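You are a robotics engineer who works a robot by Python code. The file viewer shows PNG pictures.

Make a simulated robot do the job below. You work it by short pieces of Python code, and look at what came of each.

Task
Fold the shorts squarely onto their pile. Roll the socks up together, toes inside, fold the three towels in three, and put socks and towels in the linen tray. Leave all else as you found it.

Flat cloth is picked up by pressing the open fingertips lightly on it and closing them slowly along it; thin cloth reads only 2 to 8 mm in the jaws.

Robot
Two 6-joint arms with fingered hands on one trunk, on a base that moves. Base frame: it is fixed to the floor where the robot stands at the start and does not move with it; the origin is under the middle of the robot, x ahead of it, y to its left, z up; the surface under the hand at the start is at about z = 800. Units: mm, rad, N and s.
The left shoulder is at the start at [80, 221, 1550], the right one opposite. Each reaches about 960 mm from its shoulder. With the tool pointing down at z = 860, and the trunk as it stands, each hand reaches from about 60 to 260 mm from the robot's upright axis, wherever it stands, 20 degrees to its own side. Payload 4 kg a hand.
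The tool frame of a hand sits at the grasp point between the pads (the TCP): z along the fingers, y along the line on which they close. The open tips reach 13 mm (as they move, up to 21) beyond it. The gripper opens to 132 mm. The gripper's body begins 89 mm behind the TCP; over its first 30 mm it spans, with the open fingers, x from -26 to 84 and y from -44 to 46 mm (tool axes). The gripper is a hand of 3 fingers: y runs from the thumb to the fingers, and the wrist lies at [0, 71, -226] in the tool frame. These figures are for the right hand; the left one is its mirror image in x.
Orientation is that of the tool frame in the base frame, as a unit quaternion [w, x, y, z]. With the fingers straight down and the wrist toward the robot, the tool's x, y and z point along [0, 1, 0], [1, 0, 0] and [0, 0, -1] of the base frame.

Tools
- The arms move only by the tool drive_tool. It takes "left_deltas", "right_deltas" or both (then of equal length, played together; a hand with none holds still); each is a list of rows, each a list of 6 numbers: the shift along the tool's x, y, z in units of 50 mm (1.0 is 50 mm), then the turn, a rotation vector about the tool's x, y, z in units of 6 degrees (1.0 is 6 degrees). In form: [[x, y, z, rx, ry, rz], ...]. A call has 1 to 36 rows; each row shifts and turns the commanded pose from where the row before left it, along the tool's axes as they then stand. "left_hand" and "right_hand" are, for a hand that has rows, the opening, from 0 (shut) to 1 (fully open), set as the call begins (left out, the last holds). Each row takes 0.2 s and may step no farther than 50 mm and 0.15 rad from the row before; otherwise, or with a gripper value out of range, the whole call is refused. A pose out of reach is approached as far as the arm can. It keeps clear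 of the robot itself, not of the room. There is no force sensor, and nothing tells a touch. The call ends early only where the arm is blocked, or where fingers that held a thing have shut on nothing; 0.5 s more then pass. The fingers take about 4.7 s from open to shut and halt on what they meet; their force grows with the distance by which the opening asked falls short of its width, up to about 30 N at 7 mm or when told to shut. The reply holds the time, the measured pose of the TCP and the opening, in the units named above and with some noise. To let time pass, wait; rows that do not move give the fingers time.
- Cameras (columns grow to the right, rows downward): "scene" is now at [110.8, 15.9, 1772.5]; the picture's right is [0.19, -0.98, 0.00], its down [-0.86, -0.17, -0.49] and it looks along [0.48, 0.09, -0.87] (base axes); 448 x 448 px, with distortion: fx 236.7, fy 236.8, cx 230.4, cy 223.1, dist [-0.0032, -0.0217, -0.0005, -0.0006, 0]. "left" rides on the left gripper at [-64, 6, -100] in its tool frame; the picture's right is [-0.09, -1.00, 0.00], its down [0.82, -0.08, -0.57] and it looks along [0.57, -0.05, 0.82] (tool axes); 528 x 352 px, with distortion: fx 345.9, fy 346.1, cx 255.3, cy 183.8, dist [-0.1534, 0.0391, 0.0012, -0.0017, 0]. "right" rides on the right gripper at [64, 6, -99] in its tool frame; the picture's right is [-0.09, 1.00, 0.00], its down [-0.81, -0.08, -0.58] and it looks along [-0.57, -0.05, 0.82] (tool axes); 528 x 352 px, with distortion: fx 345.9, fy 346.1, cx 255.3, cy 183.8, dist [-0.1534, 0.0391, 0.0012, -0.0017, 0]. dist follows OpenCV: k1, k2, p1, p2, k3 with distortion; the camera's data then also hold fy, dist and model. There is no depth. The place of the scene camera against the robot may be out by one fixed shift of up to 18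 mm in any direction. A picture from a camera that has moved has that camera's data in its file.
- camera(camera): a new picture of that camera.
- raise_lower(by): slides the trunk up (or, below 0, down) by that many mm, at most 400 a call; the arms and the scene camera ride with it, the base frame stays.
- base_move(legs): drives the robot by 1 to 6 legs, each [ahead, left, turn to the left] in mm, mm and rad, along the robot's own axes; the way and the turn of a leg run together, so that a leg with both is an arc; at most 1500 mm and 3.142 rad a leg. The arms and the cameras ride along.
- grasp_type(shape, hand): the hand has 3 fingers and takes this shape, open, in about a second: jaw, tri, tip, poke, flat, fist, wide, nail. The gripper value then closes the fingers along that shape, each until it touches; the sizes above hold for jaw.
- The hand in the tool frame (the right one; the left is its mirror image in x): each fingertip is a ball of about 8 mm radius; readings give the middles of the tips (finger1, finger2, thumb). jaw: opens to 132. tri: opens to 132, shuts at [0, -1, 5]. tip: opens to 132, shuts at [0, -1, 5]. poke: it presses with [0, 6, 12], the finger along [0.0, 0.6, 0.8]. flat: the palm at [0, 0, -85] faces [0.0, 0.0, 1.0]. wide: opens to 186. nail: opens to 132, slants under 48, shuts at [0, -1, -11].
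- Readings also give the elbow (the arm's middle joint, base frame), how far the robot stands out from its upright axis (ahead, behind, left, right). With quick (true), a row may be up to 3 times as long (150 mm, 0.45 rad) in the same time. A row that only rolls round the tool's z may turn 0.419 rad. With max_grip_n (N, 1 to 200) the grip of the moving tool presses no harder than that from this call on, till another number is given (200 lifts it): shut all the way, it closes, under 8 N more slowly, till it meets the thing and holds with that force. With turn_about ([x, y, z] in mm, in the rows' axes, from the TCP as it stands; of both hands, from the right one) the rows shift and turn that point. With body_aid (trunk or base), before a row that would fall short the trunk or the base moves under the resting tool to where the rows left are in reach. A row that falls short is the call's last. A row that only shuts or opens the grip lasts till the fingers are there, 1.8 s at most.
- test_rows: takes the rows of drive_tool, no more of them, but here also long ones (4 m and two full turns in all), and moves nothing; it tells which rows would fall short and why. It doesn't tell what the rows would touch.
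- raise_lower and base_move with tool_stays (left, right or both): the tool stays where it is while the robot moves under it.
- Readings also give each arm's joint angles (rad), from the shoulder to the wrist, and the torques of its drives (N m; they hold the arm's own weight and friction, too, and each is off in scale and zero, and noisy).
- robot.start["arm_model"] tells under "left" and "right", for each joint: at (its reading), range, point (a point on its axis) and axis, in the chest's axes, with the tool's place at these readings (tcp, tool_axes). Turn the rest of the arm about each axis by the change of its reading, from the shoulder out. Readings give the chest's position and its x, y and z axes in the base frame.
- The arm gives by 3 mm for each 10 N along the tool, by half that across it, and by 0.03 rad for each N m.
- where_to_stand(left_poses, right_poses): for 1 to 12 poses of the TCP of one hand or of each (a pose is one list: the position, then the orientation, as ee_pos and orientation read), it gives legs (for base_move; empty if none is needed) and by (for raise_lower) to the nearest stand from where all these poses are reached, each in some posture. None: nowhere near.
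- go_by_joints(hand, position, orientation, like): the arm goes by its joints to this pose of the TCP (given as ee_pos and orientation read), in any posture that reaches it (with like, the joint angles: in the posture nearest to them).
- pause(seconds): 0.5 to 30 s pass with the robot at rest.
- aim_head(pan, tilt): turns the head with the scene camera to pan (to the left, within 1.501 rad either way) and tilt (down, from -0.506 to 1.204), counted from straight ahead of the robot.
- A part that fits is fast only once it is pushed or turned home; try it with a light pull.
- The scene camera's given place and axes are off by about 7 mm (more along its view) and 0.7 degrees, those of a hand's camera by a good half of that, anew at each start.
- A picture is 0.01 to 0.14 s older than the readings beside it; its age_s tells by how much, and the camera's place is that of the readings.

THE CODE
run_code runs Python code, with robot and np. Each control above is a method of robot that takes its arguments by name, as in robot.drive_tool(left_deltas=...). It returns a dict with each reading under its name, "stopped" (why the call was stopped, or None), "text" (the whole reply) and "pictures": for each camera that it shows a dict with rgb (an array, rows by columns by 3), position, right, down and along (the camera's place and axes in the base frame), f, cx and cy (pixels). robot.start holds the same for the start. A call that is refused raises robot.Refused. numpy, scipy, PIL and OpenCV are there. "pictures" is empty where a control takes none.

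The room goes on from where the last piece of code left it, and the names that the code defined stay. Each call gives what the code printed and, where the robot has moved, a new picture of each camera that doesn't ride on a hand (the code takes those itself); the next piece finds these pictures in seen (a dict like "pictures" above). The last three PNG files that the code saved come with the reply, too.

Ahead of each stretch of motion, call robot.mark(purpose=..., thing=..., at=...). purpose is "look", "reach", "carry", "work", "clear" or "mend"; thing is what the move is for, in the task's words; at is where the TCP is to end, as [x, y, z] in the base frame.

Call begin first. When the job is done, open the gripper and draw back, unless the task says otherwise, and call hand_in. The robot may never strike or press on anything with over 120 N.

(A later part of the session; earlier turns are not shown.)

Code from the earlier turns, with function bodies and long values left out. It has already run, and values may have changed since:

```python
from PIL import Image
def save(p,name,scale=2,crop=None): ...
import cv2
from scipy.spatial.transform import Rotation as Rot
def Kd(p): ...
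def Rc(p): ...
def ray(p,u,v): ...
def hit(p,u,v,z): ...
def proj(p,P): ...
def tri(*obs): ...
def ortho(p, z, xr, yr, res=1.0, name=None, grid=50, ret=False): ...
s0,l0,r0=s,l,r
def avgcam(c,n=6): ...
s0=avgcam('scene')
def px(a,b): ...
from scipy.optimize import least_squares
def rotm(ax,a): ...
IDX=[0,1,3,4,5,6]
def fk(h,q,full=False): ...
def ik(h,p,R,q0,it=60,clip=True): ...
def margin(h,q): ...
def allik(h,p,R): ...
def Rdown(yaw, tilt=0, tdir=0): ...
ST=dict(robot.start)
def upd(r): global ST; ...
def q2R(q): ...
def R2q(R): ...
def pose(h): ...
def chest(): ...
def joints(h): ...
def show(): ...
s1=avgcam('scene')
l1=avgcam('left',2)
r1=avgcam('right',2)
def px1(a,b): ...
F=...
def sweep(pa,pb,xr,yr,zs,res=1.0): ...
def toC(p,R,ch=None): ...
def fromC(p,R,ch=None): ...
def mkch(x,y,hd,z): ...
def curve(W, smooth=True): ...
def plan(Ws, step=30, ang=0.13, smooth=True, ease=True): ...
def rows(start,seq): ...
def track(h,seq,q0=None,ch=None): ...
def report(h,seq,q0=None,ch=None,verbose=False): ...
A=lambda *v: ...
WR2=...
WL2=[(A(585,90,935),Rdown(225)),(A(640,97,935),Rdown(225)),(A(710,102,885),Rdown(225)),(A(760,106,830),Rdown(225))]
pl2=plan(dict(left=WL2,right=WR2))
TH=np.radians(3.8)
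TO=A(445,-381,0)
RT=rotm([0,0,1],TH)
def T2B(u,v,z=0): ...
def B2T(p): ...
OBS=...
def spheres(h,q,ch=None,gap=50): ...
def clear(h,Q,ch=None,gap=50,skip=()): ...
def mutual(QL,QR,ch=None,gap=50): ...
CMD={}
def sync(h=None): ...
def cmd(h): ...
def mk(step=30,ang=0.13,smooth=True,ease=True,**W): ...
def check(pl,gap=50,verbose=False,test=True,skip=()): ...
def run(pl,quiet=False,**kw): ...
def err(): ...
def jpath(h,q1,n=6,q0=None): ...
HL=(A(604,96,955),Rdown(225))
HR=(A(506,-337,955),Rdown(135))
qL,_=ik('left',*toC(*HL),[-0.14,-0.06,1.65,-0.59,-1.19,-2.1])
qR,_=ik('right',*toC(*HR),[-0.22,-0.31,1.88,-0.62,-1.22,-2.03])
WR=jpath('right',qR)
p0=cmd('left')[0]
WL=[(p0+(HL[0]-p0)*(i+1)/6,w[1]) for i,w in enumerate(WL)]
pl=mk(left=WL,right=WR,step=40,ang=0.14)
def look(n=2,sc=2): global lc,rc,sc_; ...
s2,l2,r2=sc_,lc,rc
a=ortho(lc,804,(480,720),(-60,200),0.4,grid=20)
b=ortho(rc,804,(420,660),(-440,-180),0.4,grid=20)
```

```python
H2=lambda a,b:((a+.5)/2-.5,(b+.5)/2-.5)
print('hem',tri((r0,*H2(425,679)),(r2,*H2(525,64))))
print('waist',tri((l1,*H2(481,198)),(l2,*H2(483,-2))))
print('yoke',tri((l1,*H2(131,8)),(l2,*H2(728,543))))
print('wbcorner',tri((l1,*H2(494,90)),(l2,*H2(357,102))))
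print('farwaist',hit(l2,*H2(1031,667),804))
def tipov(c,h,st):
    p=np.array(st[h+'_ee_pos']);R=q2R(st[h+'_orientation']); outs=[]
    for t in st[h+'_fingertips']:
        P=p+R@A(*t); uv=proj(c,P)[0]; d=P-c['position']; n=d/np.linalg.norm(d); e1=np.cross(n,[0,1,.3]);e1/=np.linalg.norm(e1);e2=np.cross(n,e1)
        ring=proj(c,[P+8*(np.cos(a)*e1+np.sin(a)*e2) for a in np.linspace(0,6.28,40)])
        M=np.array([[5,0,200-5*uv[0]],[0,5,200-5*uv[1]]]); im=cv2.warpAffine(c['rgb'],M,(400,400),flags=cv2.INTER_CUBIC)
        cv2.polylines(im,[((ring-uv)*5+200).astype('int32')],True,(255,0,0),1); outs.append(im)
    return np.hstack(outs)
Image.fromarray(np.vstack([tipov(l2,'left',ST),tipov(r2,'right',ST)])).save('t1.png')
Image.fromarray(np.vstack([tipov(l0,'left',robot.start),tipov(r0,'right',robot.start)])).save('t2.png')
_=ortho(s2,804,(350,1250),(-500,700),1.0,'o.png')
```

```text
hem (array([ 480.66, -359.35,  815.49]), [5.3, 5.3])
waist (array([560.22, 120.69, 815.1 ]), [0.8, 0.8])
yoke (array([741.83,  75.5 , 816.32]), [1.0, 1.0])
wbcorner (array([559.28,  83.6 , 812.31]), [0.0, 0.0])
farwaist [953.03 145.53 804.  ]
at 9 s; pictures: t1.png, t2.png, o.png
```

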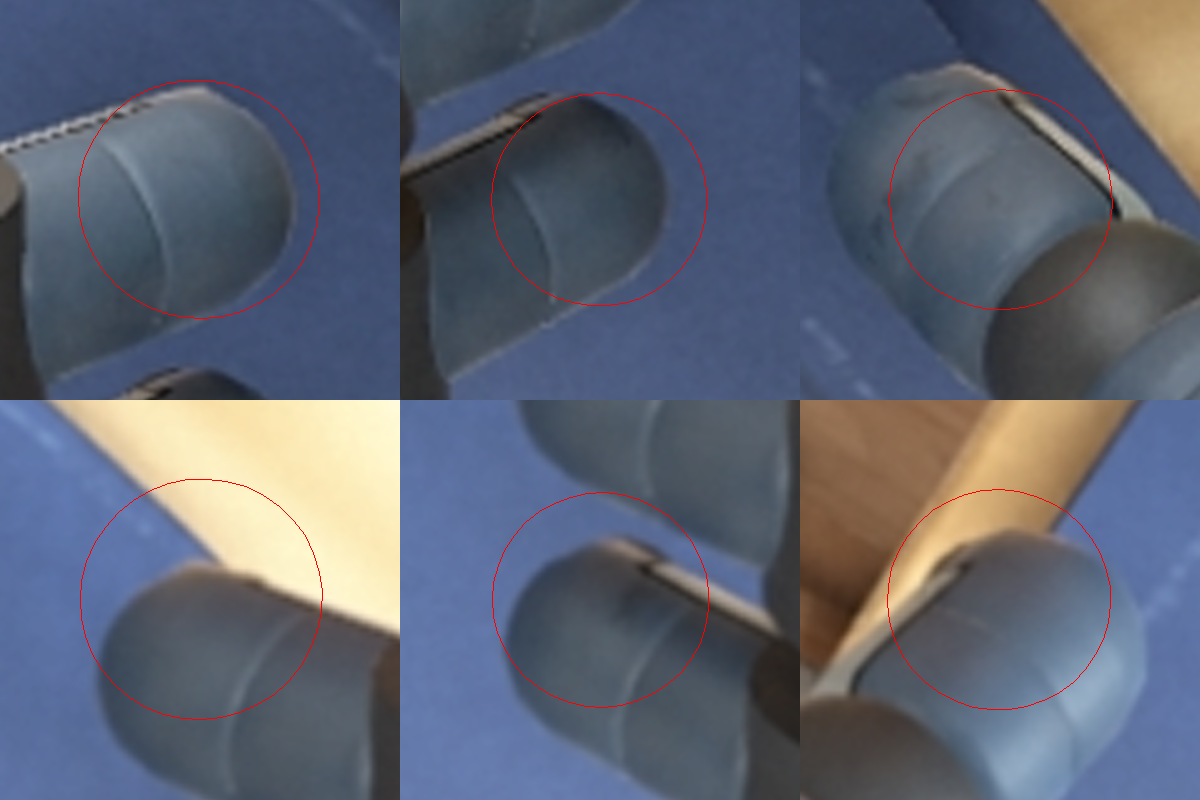

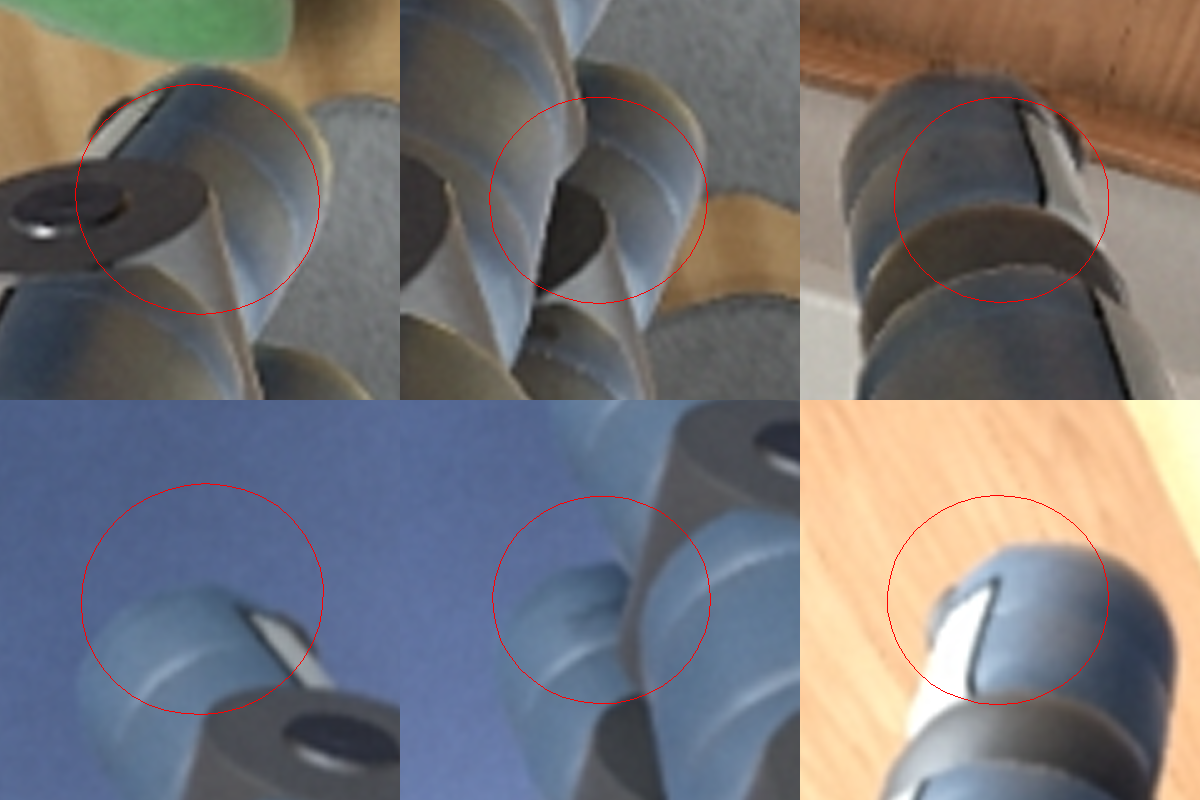

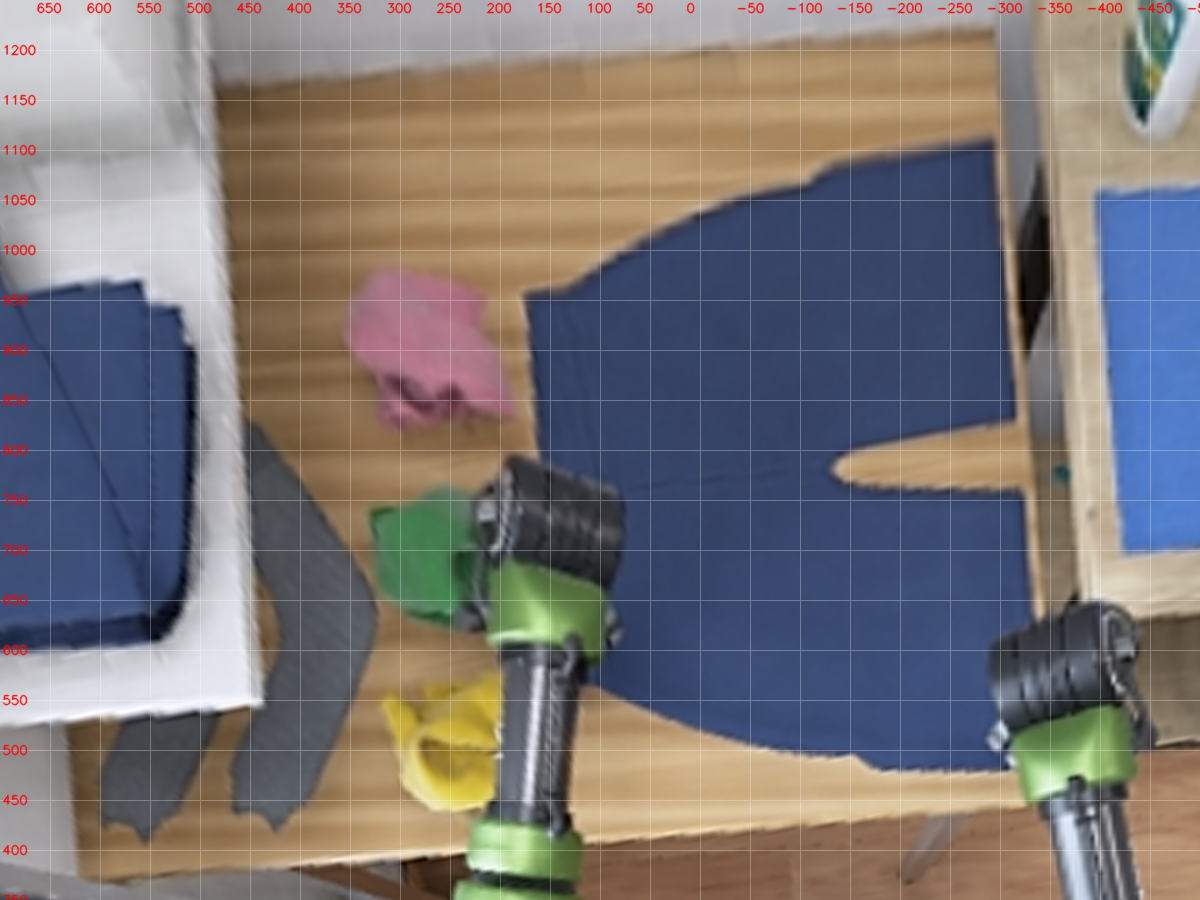

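```python
CORR=dict(left=A(2.1,1.0,0),right=A(-1.8,-4.4,0))
def fix(c,name):
    if c.get('fixed'): return c
    c=dict(c); c['fixed']=True; c['raw']=dict(position=c['position'],right=c['right'],down=c['down'],along=c['along'])
    if name in CORR: c['position']=np.array(c['position'])+Rc(c).T@CORR[name]
    return c
l0f,l1f,l2f=[fix(c,'left') for c in(l0,l1,l2)]; r0f,r1f,r2f=[fix(c,'right') for c in(r0,r1,r2)]
print('hem',tri((r0f,*H2(425,679)),(r2f,*H2(525,64))))
print('waist',tri((l1f,*H2(481,198)),(l2f,*H2(483,-2))))
print('yoke',tri((l1f,*H2(131,8)),(l2f,*H2(728,543))))
print('wbcorner',tri((l1f,*H2(494,90)),(l2f,*H2(357,102))))
print('sock toe',tri((l0f,*H2(501,514)),(s2,104.5,270)))
zs=np.arange(794,822,2); print(zs)
print(sweep(l0f,l1f,(560,690),(380,560),zs))
print(sweep(l1f,l2f,(620,740),(60,125),zs,0.5))
print(sweep(r0f,r1f,(560,700),(-380,-330),zs))
for z in (800,805,810): print(z,'table right edge',hit(r2f,*H2(375,200),z),hit(r1f,*H2(400,522),z),hit(r0f,*H2(600,657),z),'front',hit(r2f,*H2(750,135),z),hit(r0f,*H2(250,460),z))
```

```text
hem (array([ 478.61, -362.29,  809.29]), [4.4, 4.4])
waist (array([561.46, 122.25, 810.41]), [2.2, 2.2])
yoke (array([744.82,  76.38, 814.1 ]), [0.6, 0.6])
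wbcorner (array([560.35,  84.27, 808.21]), [1.5, 1.5])
sock toe (array([427.32, 435.37, 780.72]), [4.3, 4.3])
[794 796 798 800 802 804 806 808 810 812 814 816 818 820]
[ 0.08  0.13  0.2   0.29  0.34  0.29  0.21  0.14  0.08  0.01 -0.03 -0.04 -0.03 -0.02]
[-0.   -0.02 -0.07 -0.09 -0.07 -0.03 -0.01  0.04  0.11  0.09  0.02 -0.   -0.03 -0.07]
[ 0.04  0.08  0.17  0.27  0.35  0.36  0.27  0.12 -0.06 -0.19 -0.24 -0.22 -0.14 -0.06]
800 table right edge [ 525.56 -367.92  800.  ] [ 609.   -364.05  800.  ] [ 585.39 -365.45  800.  ] front [ 452.08 -306.77  800.  ] [ 431.74 -193.27  800.  ]
805 table right edge [ 523.42 -368.36  805.  ] [ 610.73 -358.63  805.  ] [ 585.01 -357.18  805.  ] front [ 452.13 -309.03  805.  ] [ 434.8  -188.87  805.  ]
810 table right edge [ 521.28 -368.8   810.  ] [ 612.46 -353.2   810.  ] [ 584.62 -348.92  810.  ] front [ 452.18 -311.3   810.  ] [ 437.85 -184.46  810.  ]
at 9 s; pictures: none, as the robot has not moved
```

```python
def force(h,tau0,st=None):
    # crude TCP force from torque change
    q=joints(h); p,R,P,Ax=fk(h,q,True); J=np.cross(Ax,p-P)/1000
    d=np.array(ST[h+'_joint torques'])[IDX]-tau0
    return -np.linalg.lstsq(J,d,rcond=None)[0]
def taus(): return {h:np.array(ST[h+'_joint torques'])[IDX] for h in('left','right')}
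sync()
pl=mk(left=[(A(597,88,835),Rdown(225)),(A(597,88,818),Rdown(225))],right=[(A(515,-323,835),Rdown(135)),(A(515,-323,818),Rdown(135))],step=14)
run(pl); t0=taus()
look()
```

```text
t 11.0 stopped None base [119.9, -125.7, -0.001] chest [120.7, -124.1, 1465.1]
left [597.1, 88.0, 818.4] gap 52.4 q [-0.16 -0.07  1.63 -0.6  -1.17 -2.06] tau [-0.35  6.95  7.86 -0.44  0.35  0.05]
right [515.4, -323.0, 818.3] gap 52.0 q [-0.27 -0.28  1.81 -0.64 -1.21 -1.96] tau [ 0.41  4.64  7.82 -0.63  0.23  0.41]
   left meas-cmd [0.1 0.  0.4] rot [ 0.04  0.11 -0.28] tips [[-11.8, 34.4, 4.9], [11.5, 33.7, 6.2], [0.5, -35.0, 3.4]]
   right meas-cmd [0.4 0.  0.3] rot [ 0.19 -0.17  0.03] tips [[12.3, 33.8, 4.6], [-12.1, 34.0, 4.7], [-0.5, -34.7, 4.3]]
at 11 s; pictures: scene, hands.png
```

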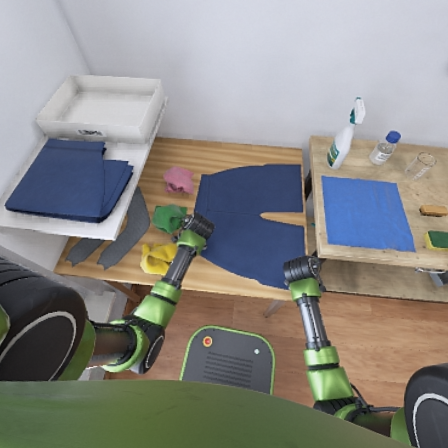

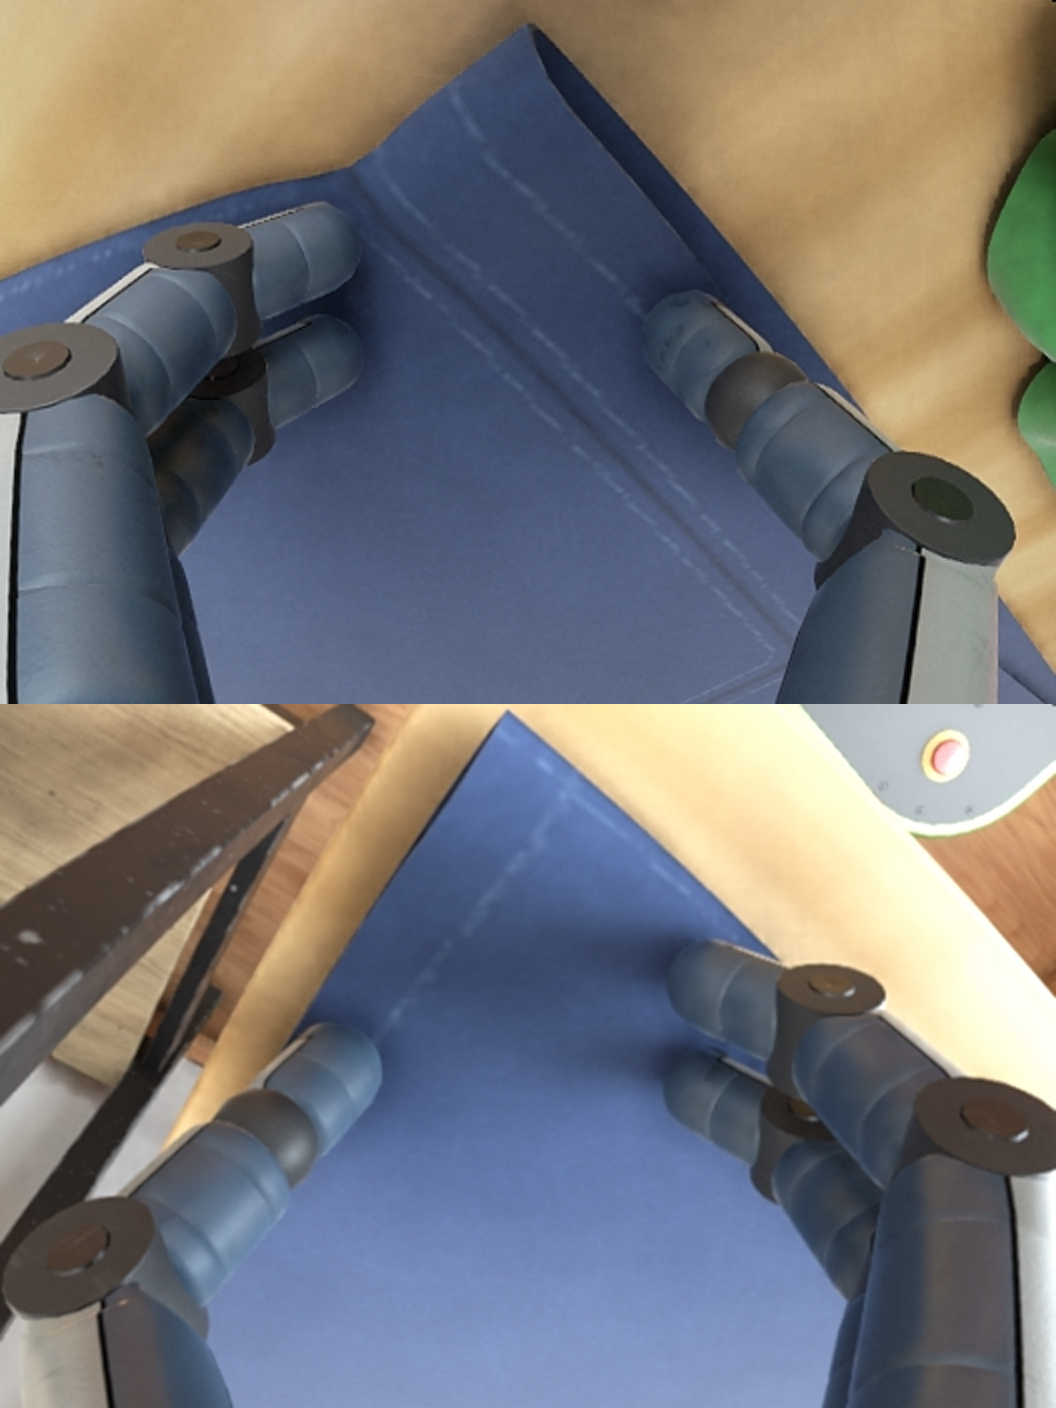

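```python
def shift(h,d):
    p,R=cmd(h); return (p+A(*d),R)
run(mk(left=[shift('left',(0,0,-4))],right=[shift('right',(0,0,-4))]))
for h in t0: print(h,force(h,t0[h]))
```

```text
t 11.5 stopped None base [119.9, -125.7, -0.001] chest [119.1, -124.0, 1465.3]
left [597.4, 88.1, 816.4] gap 52.4 q [-0.16 -0.07  1.62 -0.6  -1.17 -2.06] tau [ 0.02  6.43  6.21 -0.04  0.42  0.09]
right [515.5, -323.1, 816.6] gap 52.4 q [-0.27 -0.27  1.8  -0.64 -1.21 -1.96] tau [ 0.91  4.27  5.87 -0.07  0.12  0.45]
   left meas-cmd [0.4 0.1 2.4] rot [ 0.04  0.11 -0.28] tips [[-11.8, 34.4, 4.9], [11.5, 33.7, 6.2], [0.5, -35.0, 3.4]]
   right meas-cmd [ 0.5 -0.1  2.6] rot [ 0.13 -0.32  0.03] tips [[12.3, 33.8, 4.6], [-12.1, 34.0, 4.7], [-0.5, -34.7, 4.3]]
left [-2.69 -0.55  5.9 ]
right [-2.62  0.56  6.74]
at 12 s; pictures: scene
```

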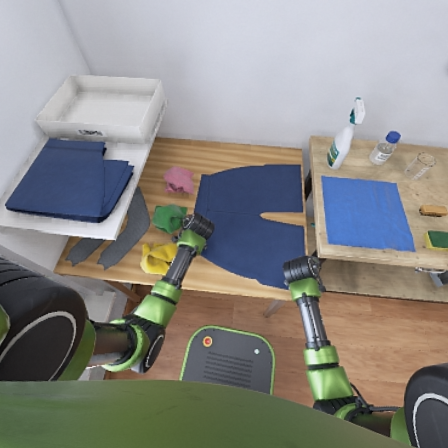

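```python
def grip(n=1,quiet=False,**kw):
    hs=[h for h in('left','right') if h in kw]; ex={k:v for k,v in kw.items() if k not in hs}
    r=upd(robot.drive_tool(**{h+'_deltas':[[0]*6]*n for h in hs},**{h+'_hand':kw[h] for h in hs},**ex))
    if r['stopped']: print(r['text'][:500])
    if not quiet: show(); err()
grip(2,left=0,right=0)
for h in t0: print(h,force(h,t0[h]))
look()
```

```text
t 14.9 stopped None base [119.9, -125.7, -0.001] chest [119.4, -124.2, 1465.1]
left [597.8, 86.7, 816.1] gap 1.4 q [-0.16 -0.07  1.62 -0.6  -1.17 -2.06] tau [ 1.49  5.89  6.27 -1.13  0.07 -0.21]
right [516.2, -322.2, 816.8] gap 0.0 q [-0.27 -0.27  1.8  -0.63 -1.21 -1.96] tau [ 1.12  2.63  4.14 -0.91 -0.47  0.17]
   left meas-cmd [ 0.61 -1.05  2.4 ] rot [-0.11  0.03 -0.28] tips [[-12.0, 9.1, 5.2], [11.8, 7.6, 4.7], [-0.3, -5.3, 2.1]]
   right meas-cmd [1.05 1.04 3.08] rot [ 0.39 -0.35  0.03] tips [[12.4, 7.4, 5.9], [-12.5, 8.1, 6.3], [0.2, -7.0, 3.8]]
left [-1.74 -4.5   4.61]
right [-2.1   2.71 10.06]
at 15 s; pictures: scene, hands.png
```

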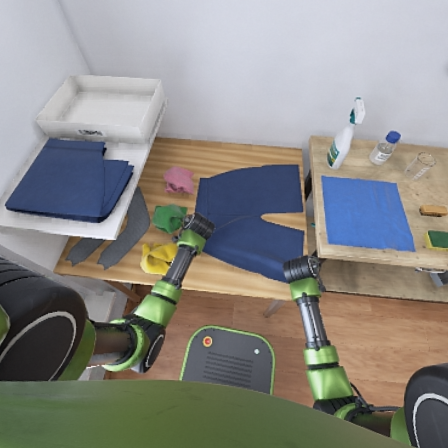

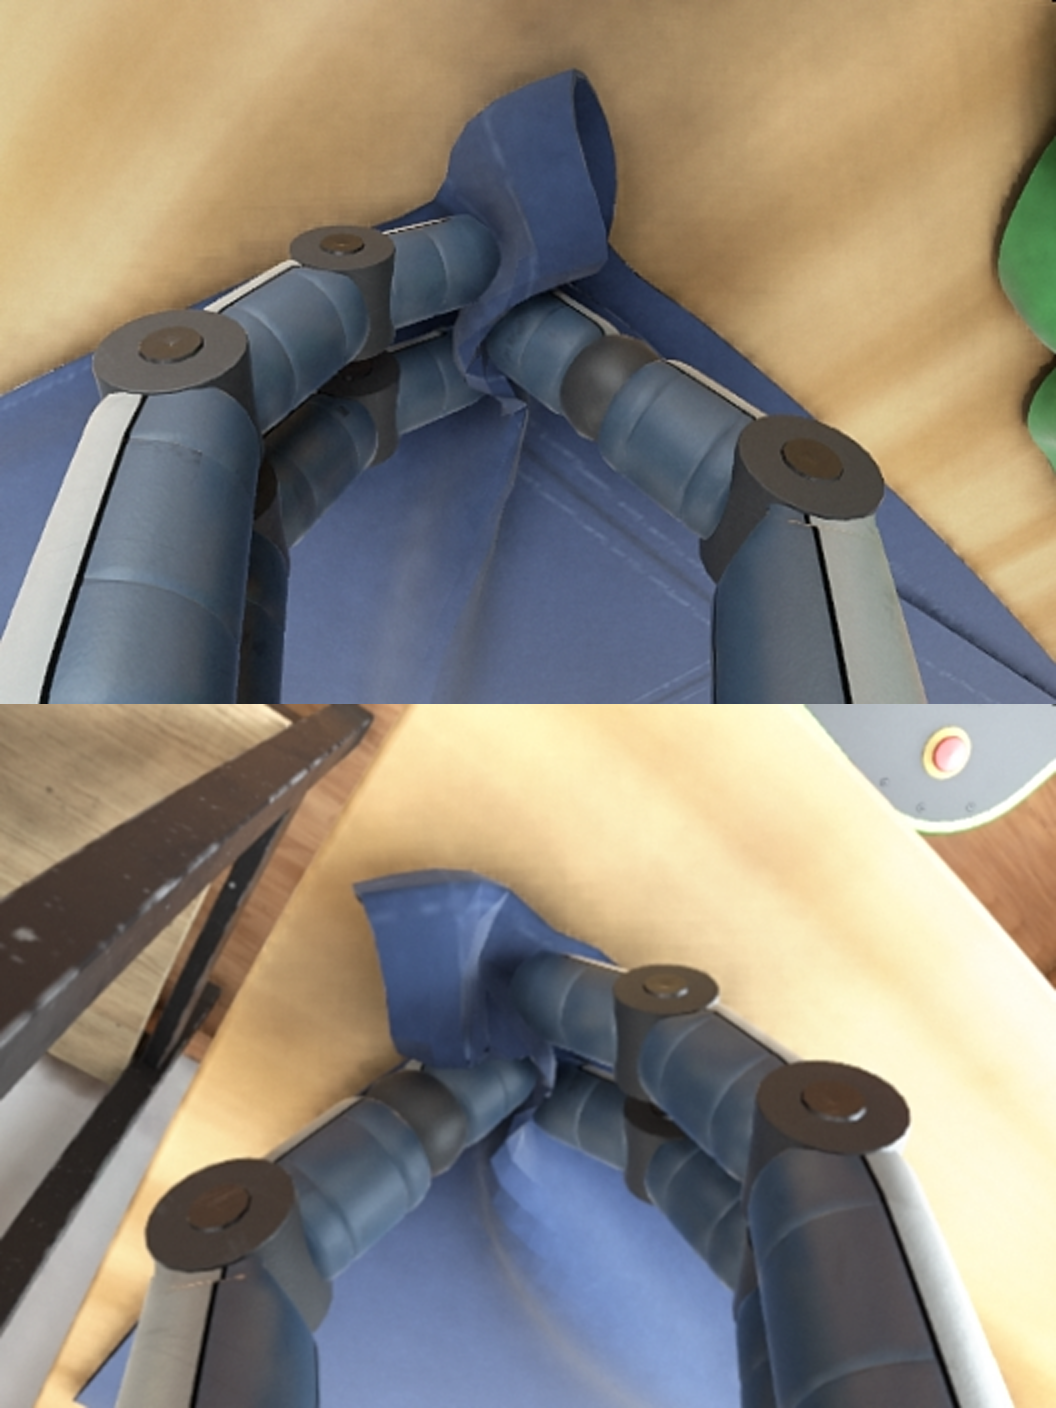

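```python
WR=[(A(505,-316,850),Rdown(135)),(A(472,-311,940),Rdown(135)),(A(478,-310,1030),Rdown(135))]
WL=[(A(588,80,838),Rdown(225)),(A(540,72,880),Rdown(225)),(A(508,70,930),Rdown(225))]
pl=mk(left=WL,right=WR,step=20); Q=check(pl,gap=0)
robot.mark(purpose='work',thing='shorts',at=[478,-310,1030])
run(pl); look()
save(sc_,'s.png',5,(130,130,370,330))
_=ortho(sc_,804,(350,1250),(-500,400),1.0,'o.png')
```

```text
left n 13 maxerr 0.0002 minmargin 0.43@12 maxdq 0.05 q_end [-0.28 -0.28  2.14 -0.6  -1.49 -2.14]
  clear left {'table/tip': (6, 'tip', 0), 'table': (51, 'hand5', 0)}
right n 13 maxerr 0.0000 minmargin 0.14@12 maxdq 0.07 q_end [-0.36 -0.25  2.42 -0.64 -1.79 -2.27]
  clear right {'table/tip': (7, 'tip', 0), 'table': (52, 'hand3', 0), 'other': (40, 'hand5', 0)}
  mutual (160, 'wrist', 'wrist', 8)
  test: every row is in reach
left fingertips at the last pose, as now bent (base frame): [[494.0, 73.0, 925.0], [511.0, 57.0, 925.0], [512.0, 74.0, 928.0]]
right fingertips at the last pose, as now bent (base frame): [[465.0, -314.0, 1024.0], [481.0, -296.0, 1024.0], [482.0, -315.0, 1026.0]]
t 18.1 stopped None base [119.9, -125.7, -0.001] chest [120.3, -124.1, 1465.0]
left [507.6, 70.8, 930.2] gap 1.4 q [-0.28 -0.29  2.15 -0.6  -1.49 -2.14] tau [-0.36  3.67  8.17 -0.57  0.18 -0.06]
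right [477.7, -310.0, 1030.3] gap 0.0 q [-0.36 -0.26  2.44 -0.64 -1.78 -2.27] tau [ 1.02  5.04  8.05 -0.71  0.07  0.38]
   left meas-cmd [-0.4  0.8  0.2] rot [ 0.04  0.11 -0.28] tips [[-12.0, 9.1, 5.2], [11.8, 7.6, 4.7], [-0.3, -5.3, 2.1]]
   right meas-cmd [-0.3 -0.   0.3] rot [ 0.3  -0.12  0.03] tips [[12.8, 6.6, 5.5], [-11.6, 8.7, 4.7], [-0.5, -4.2, 3.9]]
at 19 s; pictures: scene, hands.png, s.png, o.png
```

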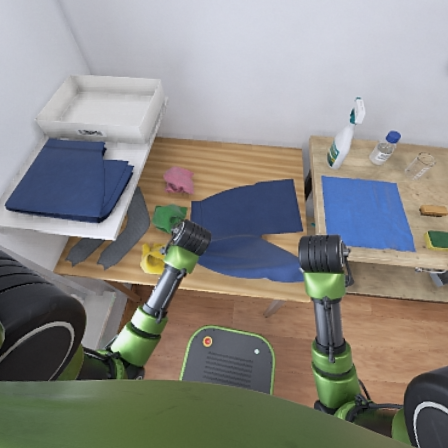

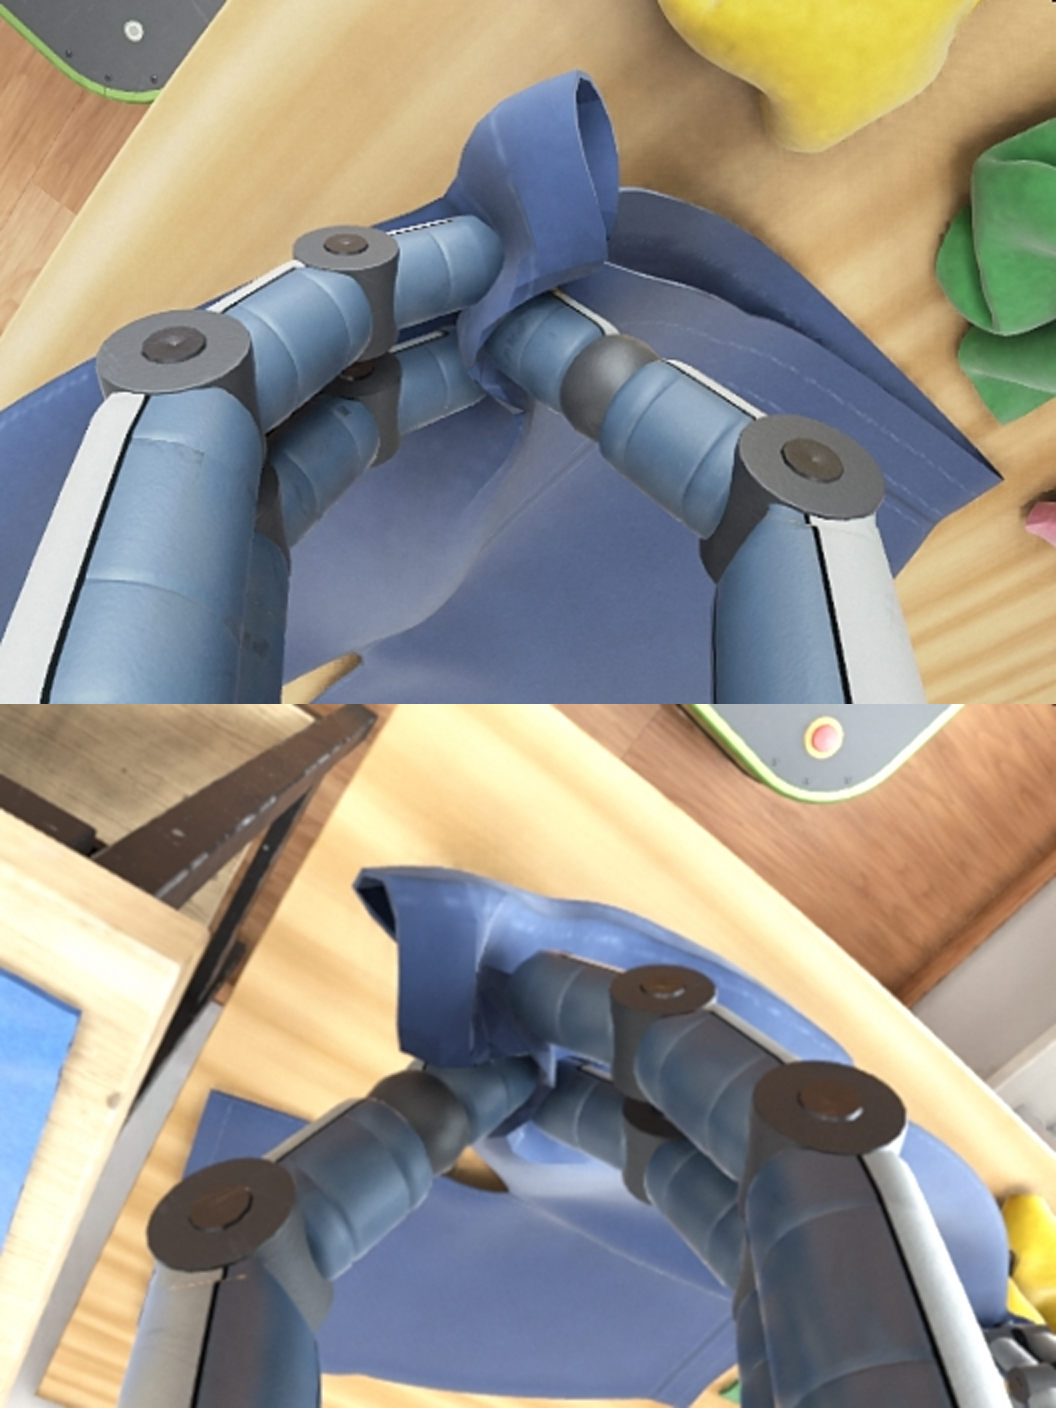

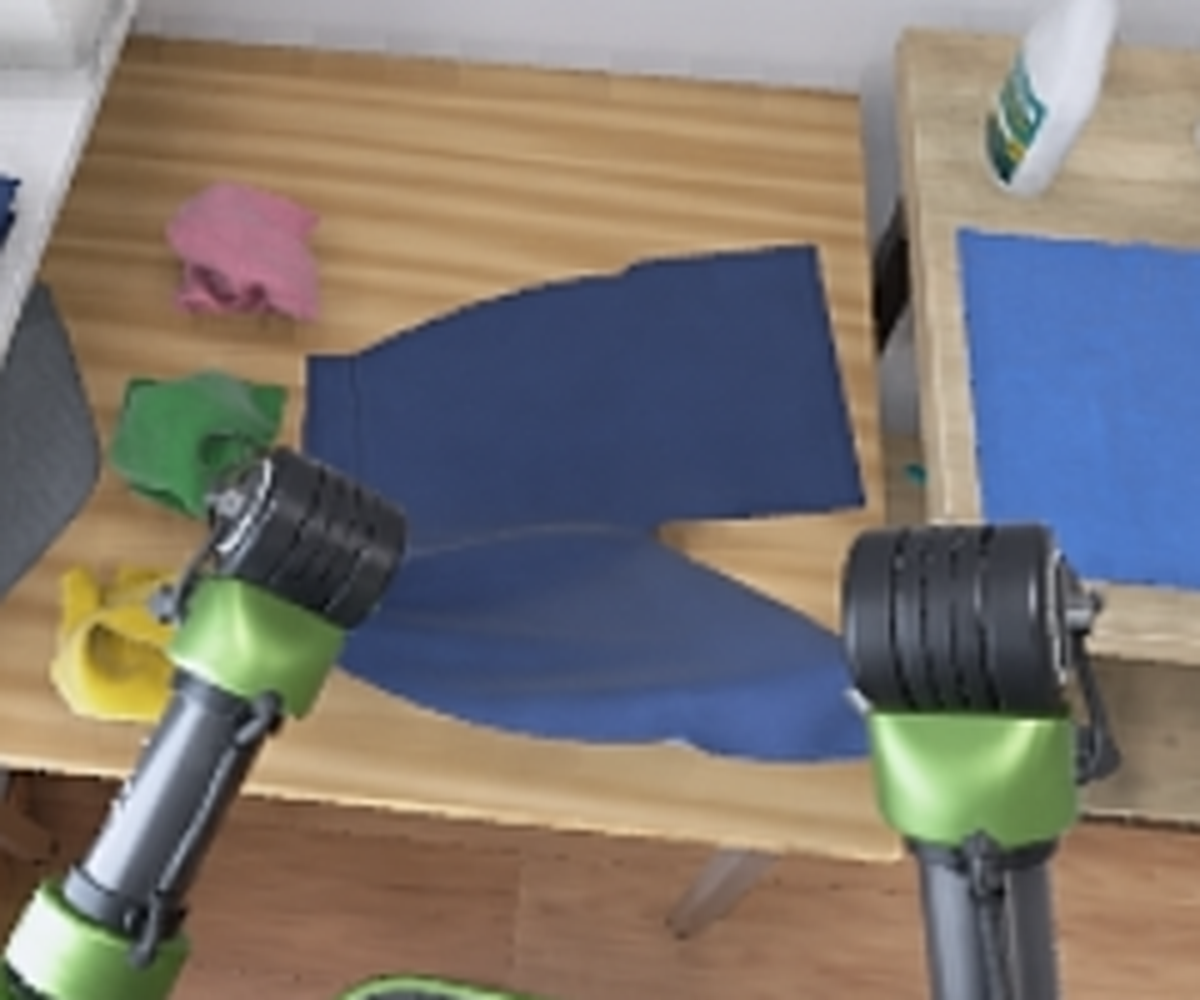

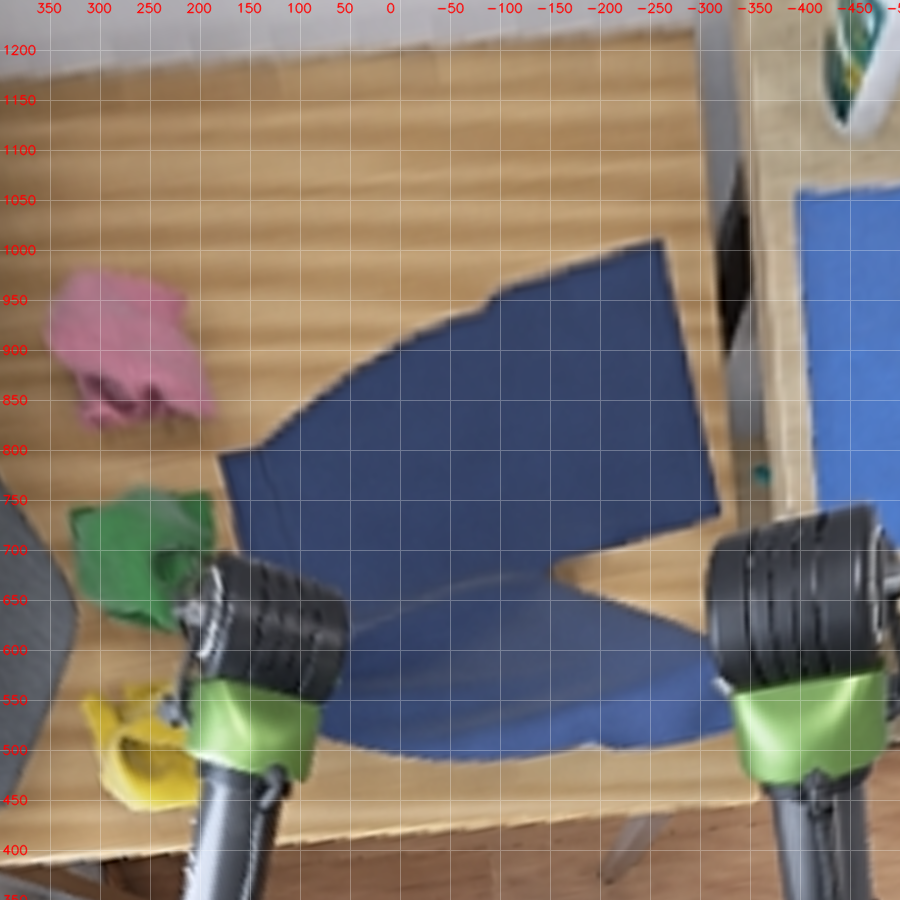

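```python
s3,l3,r3=sc_,lc,rc
# correspondences: (picture, ortho xy at plane z) -> true point from the hand cameras
def uvof(p,x,y,z): return proj(p,[x,y,z])[0]
CO=[(s2,uvof(s2,782,-133,804),A(778,-154,805)),(s1,uvof(s1,451,-358,800),A(452,-372,801)),(s1,uvof(s1,480,-345,800),A(477,-360,805)),
    (s0,uvof(s0,567,143,800),A(561,122,806)),(s2,uvof(s2,410,556,804),A(418,537,803)),(s2,uvof(s2,421,425,804),A(425,408,803)),(s2,uvof(s2,958,175,804),A(955,149,804)),
    (s2,uvof(s2,760,-323,804),A(757,-345,804)),(s2,uvof(s2,829,-313,804),A(825,-340,804)),(s2,uvof(s2,640,322,804),A(645,305,803))]
def sfix(c,x):
    c=dict(c); R=Rc(c); c['position']=np.array(c['position'])+R.T@x[:3]
    R2=Rot.from_rotvec(x[3:6]).as_matrix()@R; c['right'],c['down'],c['along']=R2; return c
def res(x):
    r=[(proj(sfix(p,x),P)[0]-uv)/0.7 for p,uv,P in CO]
    return np.r_[np.concatenate(r),x[:3]/10,x[3:]/np.radians(0.6)]
o=least_squares(res,np.zeros(6)); SX=o.x; print(SX[:3],np.degrees(SX[3:]),o.fun)
_fix0=fix
def fix(c,name):
    if c.get('fixed'): return c
    if name=='scene':
        d=sfix(c,SX); d['fixed']=True; return d
    return _fix0(c,name)
_avg=avgcam
def avgcam(c,n=6): return fix(_avg(c,n),c)
s0f,s1f,s2f,s3f=[fix(c,'scene') for c in(s0,s1,s2,s3)]; r3f=fix(r3,'right'); l3f=fix(l3,'left')
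for n,(a,b) in F.items(): print(n,*tri((s0f,*px(*a)),(s1f,*px1(*b))))
print('button',tri((s3f,208.3,342),(r3f,*H2(825,33))))
print(ST['stands out'])
a=ortho(s2f,804,(450,1150),(-420,250),1.0);b=ortho(s3f,804,(450,1150),(-420,250),1.0)
Image.fromarray(np.hstack([a,b])).save('o.png')
_=ortho(s3f,300,(100,600),(-500,250),0.8,'o2.png')
```

```text
[9.92 1.15 0.76] [ 0.13 -0.55 -0.47] [ 0.12  0.56 -0.91 -1.79 -0.33 -0.53 -0.16  0.98  0.21 -0.3  -0.63  0.51  0.42  0.86  0.68  0.07  2.02  0.54 -0.89 -0.53  0.99  0.11  0.08  0.21 -0.91 -0.78]
shFR [ 434.74  222.81 1128.04] [0.1, 0.1]
pileBL [ 717.15  561.66 1162.34] [1.0, 1.0]
pileBR [ 742.41  381.68 1154.25] [0.8, 0.8]
pileNotch [ 679.61  276.43 1152.45] [0.3, 0.3]
pileNotch2 [ 664.3   254.36 1152.62] [0.6, 0.6]
pileFL [ 460.36  546.5  1151.88] [1.0, 1.0]
trayTFL [ 757.77  608.68 1195.35] [1.1, 1.1]
trayTFR [ 772.85  254.22 1208.97] [0.5, 0.5]
trayTBR [1024.6   275.29 1207.55] [0.3, 0.3]
trayTBL [ 983.33  603.02 1216.85] [0.4, 0.4]
trayBFR [ 763.94  256.38 1150.4 ] [3.2, 3.2]
label [ 767.69  440.54 1161.25] [0.1, 0.1]
tabBR [1208.06 -317.43  814.76] [0.2, 0.2]
tabFL [385.98 608.13 790.12] [5.0, 5.0]
waistFar [960.11 151.48 799.  ] [0.6, 0.6]
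sock [410.98 524.14 823.62] [0.4, 0.4]
blueBL [ 958.12 -383.9   907.1 ] [0.7, 0.7]
blueBR [ 969.77 -695.26  912.86] [0.2, 0.2]
blueFR [ 664.46 -718.32  905.32] [0.3, 0.3]
othBL [1202.77 -333.56  902.12] [2.1, 2.1]
leg [ 499.19 -312.86   -5.36] [2.0, 2.0]
button (array([272.71,   4.81, 272.  ]), [5.5, 5.5])
[430.0, 290.0, 310.0, 310.0]
at 19 s; pictures: o.png, o2.png
```

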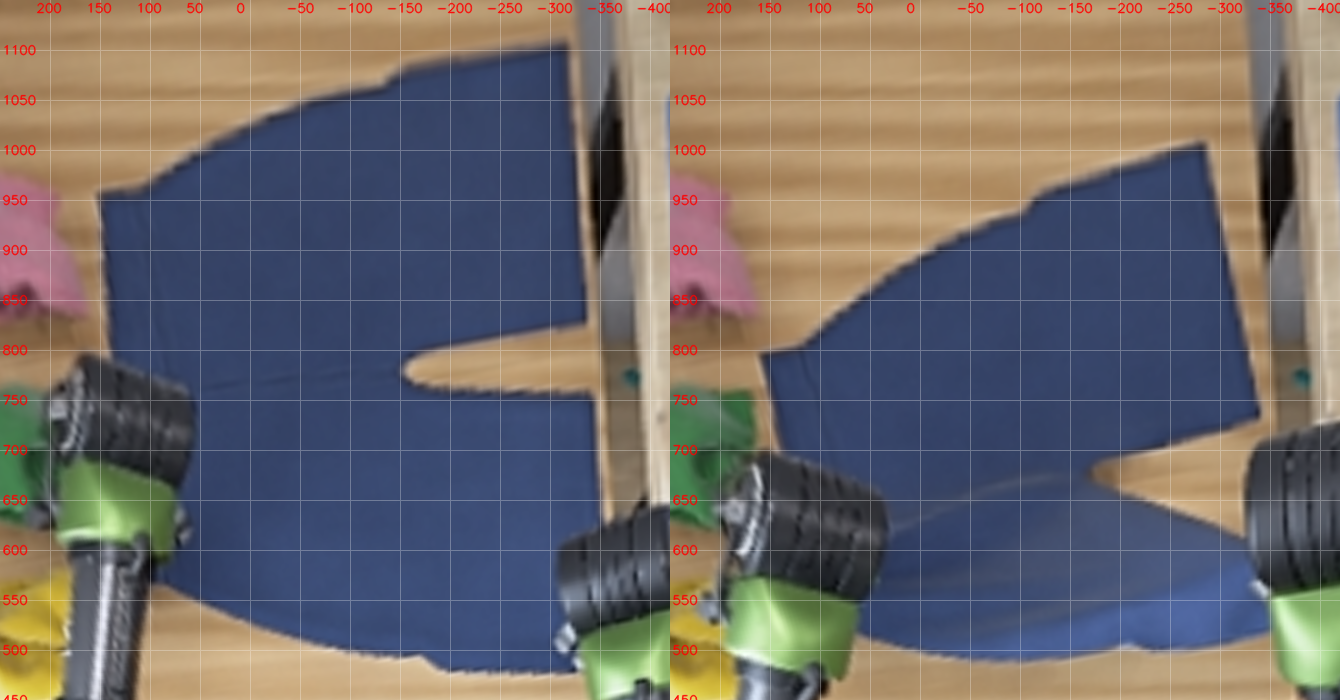

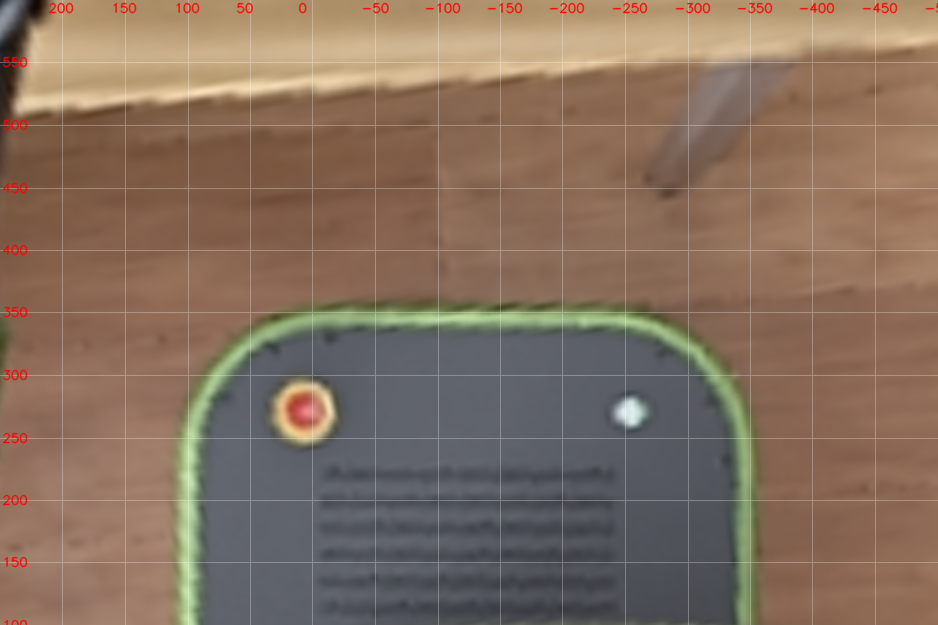

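```python
robot.mark(purpose='work',thing='shorts',at=[940,-246,832])
upd(robot.base_move(legs=[[82,0,0]])); show(); err()
e=A(.978,.206,0); fL=A(612,64,808); fR=A(690,-299,808); Z=A(0,0,1)
WL=[(fL+135*Z,Rdown(222)),(fL+75*e+107*Z,Rdown(218,8,200)),(fL+126*e+62*Z,Rdown(214,20,200))]
WR=[(fR+232*Z,Rdown(143)),(fR+129*e+185*Z,Rdown(152)),(fR+216*e+101*Z,Rdown(158))]
pl=mk(left=WL,right=WR,step=22); Q=check(pl,gap=0)
pl2=plan(dict(left=[WL[-1],(fL+149*e+22*Z,Rdown(212,25,200))],right=[WR[-1],(fR+256*e+22*Z,Rdown(160))]))
for h in pl2: report(h,pl2[h],Q[h][-1])
```

```text
t 21.4 stopped None base [199.3, -124.9, -0.002] chest [198.9, -124.3, 1465.1]
left [587.0, 70.5, 930.9] gap 1.4 q [-0.28 -0.29  2.15 -0.6  -1.49 -2.14] tau [ 0.33  4.03  8.1  -0.43  0.43 -0.06]
right [556.6, -310.2, 1030.9] gap 0.0 q [-0.36 -0.26  2.44 -0.64 -1.78 -2.27] tau [ 1.4   5.46  7.43 -0.44  0.3   0.36]
   left meas-cmd [-0.4   0.7   0.22] rot [ 0.    0.09 -0.28] tips [[-12.0, 9.1, 5.2], [11.8, 7.6, 4.7], [-0.3, -5.3, 2.1]]
   right meas-cmd [-0.65  0.    0.26] rot [ 0.19 -0.08  0.03] tips [[12.8, 6.6, 5.5], [-11.6, 8.7, 4.7], [-0.5, -4.2, 3.9]]
left n 19 maxerr 0.0002 minmargin 0.41@2 maxdq 0.08 q_end [-0.03  0.26  1.4  -0.27 -1.41 -2.53]
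  clear left {'table/tip': (53, 'tip', 18), 'shelf': (59, 'elbow', 18)}
right n 19 maxerr 0.0000 minmargin 0.16@0 maxdq 0.12 q_end [-0.21  0.55  1.03 -0.43 -1.02 -2.43]
  clear right {}
  mutual (158, 'wrist', 'wrist', 2)
  test: every row is in reach
left fingertips at the last pose, as now bent (base frame): [[721.0, 95.0, 869.0], [735.0, 75.0, 866.0], [740.0, 92.0, 866.0]]
right fingertips at the last pose, as now bent (base frame): [[893.0, -263.0, 904.0], [900.0, -240.0, 905.0], [907.0, -256.0, 906.0]]
left n 4 maxerr 0.0000 minmargin 0.44@3 maxdq 0.11 q_end [-0.    0.4   1.08 -0.22 -1.29 -2.57]
right n 4 maxerr 0.0892 minmargin 0.00@2 maxdq 0.68 q_end [-0.21  0.96  0.03 -0.69 -0.48 -2.08]
at 22 s; pictures: scene
```

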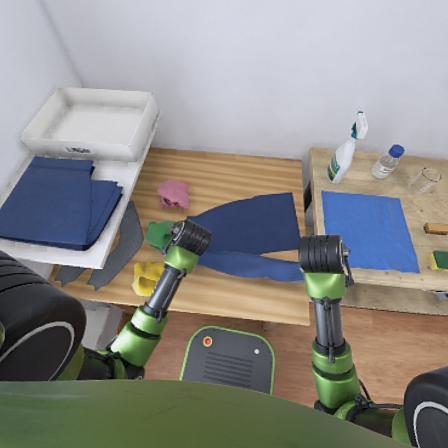

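```python
WL=[(fL+135*Z,Rdown(222)),(fL+65*e+118*Z,Rdown(218,10,200)),(fL+110*e+100*Z,Rdown(214,25,200))]
WR=[(fR+232*Z,Rdown(143)),(fR+129*e+185*Z,Rdown(152)),(fR+212*e+124*Z,Rdown(158))]
pl=mk(left=WL,right=WR,step=22); Q=check(pl,gap=0)
run(pl,quiet=True); upd(robot.raise_lower(by=-62)); show(); err(); look()
save(sc_,'s.png',5,(130,130,370,330))
_=ortho(sc_,806,(450,1150),(-420,250),0.8,'o.png')
```

```text
left n 19 maxerr 0.0002 minmargin 0.42@2 maxdq 0.09 q_end [-0.03  0.27  1.49 -0.24 -1.59 -2.58]
  clear left {'shelf': (58, 'elbow', 18)}
right n 19 maxerr 0.0000 minmargin 0.16@0 maxdq 0.11 q_end [-0.21  0.54  1.13 -0.41 -1.09 -2.47]
  clear right {}
  mutual (158, 'wrist', 'wrist', 2)
  test: every row is in reach
left fingertips at the last pose, as now bent (base frame): [[706.0, 91.0, 908.0], [719.0, 72.0, 905.0], [724.0, 89.0, 903.0]]
right fingertips at the last pose, as now bent (base frame): [[888.0, -264.0, 927.0], [896.0, -241.0, 928.0], [903.0, -257.0, 929.0]]
t 29.0 stopped None base [199.4, -124.9, -0.002] chest [204.0, -123.9, 1403.0]
left [721.0, 87.0, 845.9] gap 1.4 q [-0.03  0.26  1.52 -0.24 -1.59 -2.58] tau [-0.23 14.12  8.02 -0.13  0.05 -0.06]
right [899.6, -254.8, 871.5] gap 0.0 q [-0.21  0.52  1.17 -0.41 -1.11 -2.48] tau [ 0.72 20.34  8.78 -0.35  0.31  0.34]
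   left meas-cmd [ 1.58  0.34 -0.05] rot [-0.02  0.01 -0.07] tips [[-12.0, 9.1, 5.2], [11.8, 7.6, 4.7], [-0.3, -5.3, 2.1]]
   right meas-cmd [2.42 0.53 1.57] rot [ 0.29 -0.23  0.08] tips [[12.8, 6.6, 5.5], [-11.6, 8.7, 4.7], [-0.5, -4.2, 3.9]]
at 29 s; pictures: scene, hands.png, s.png, o.png
```

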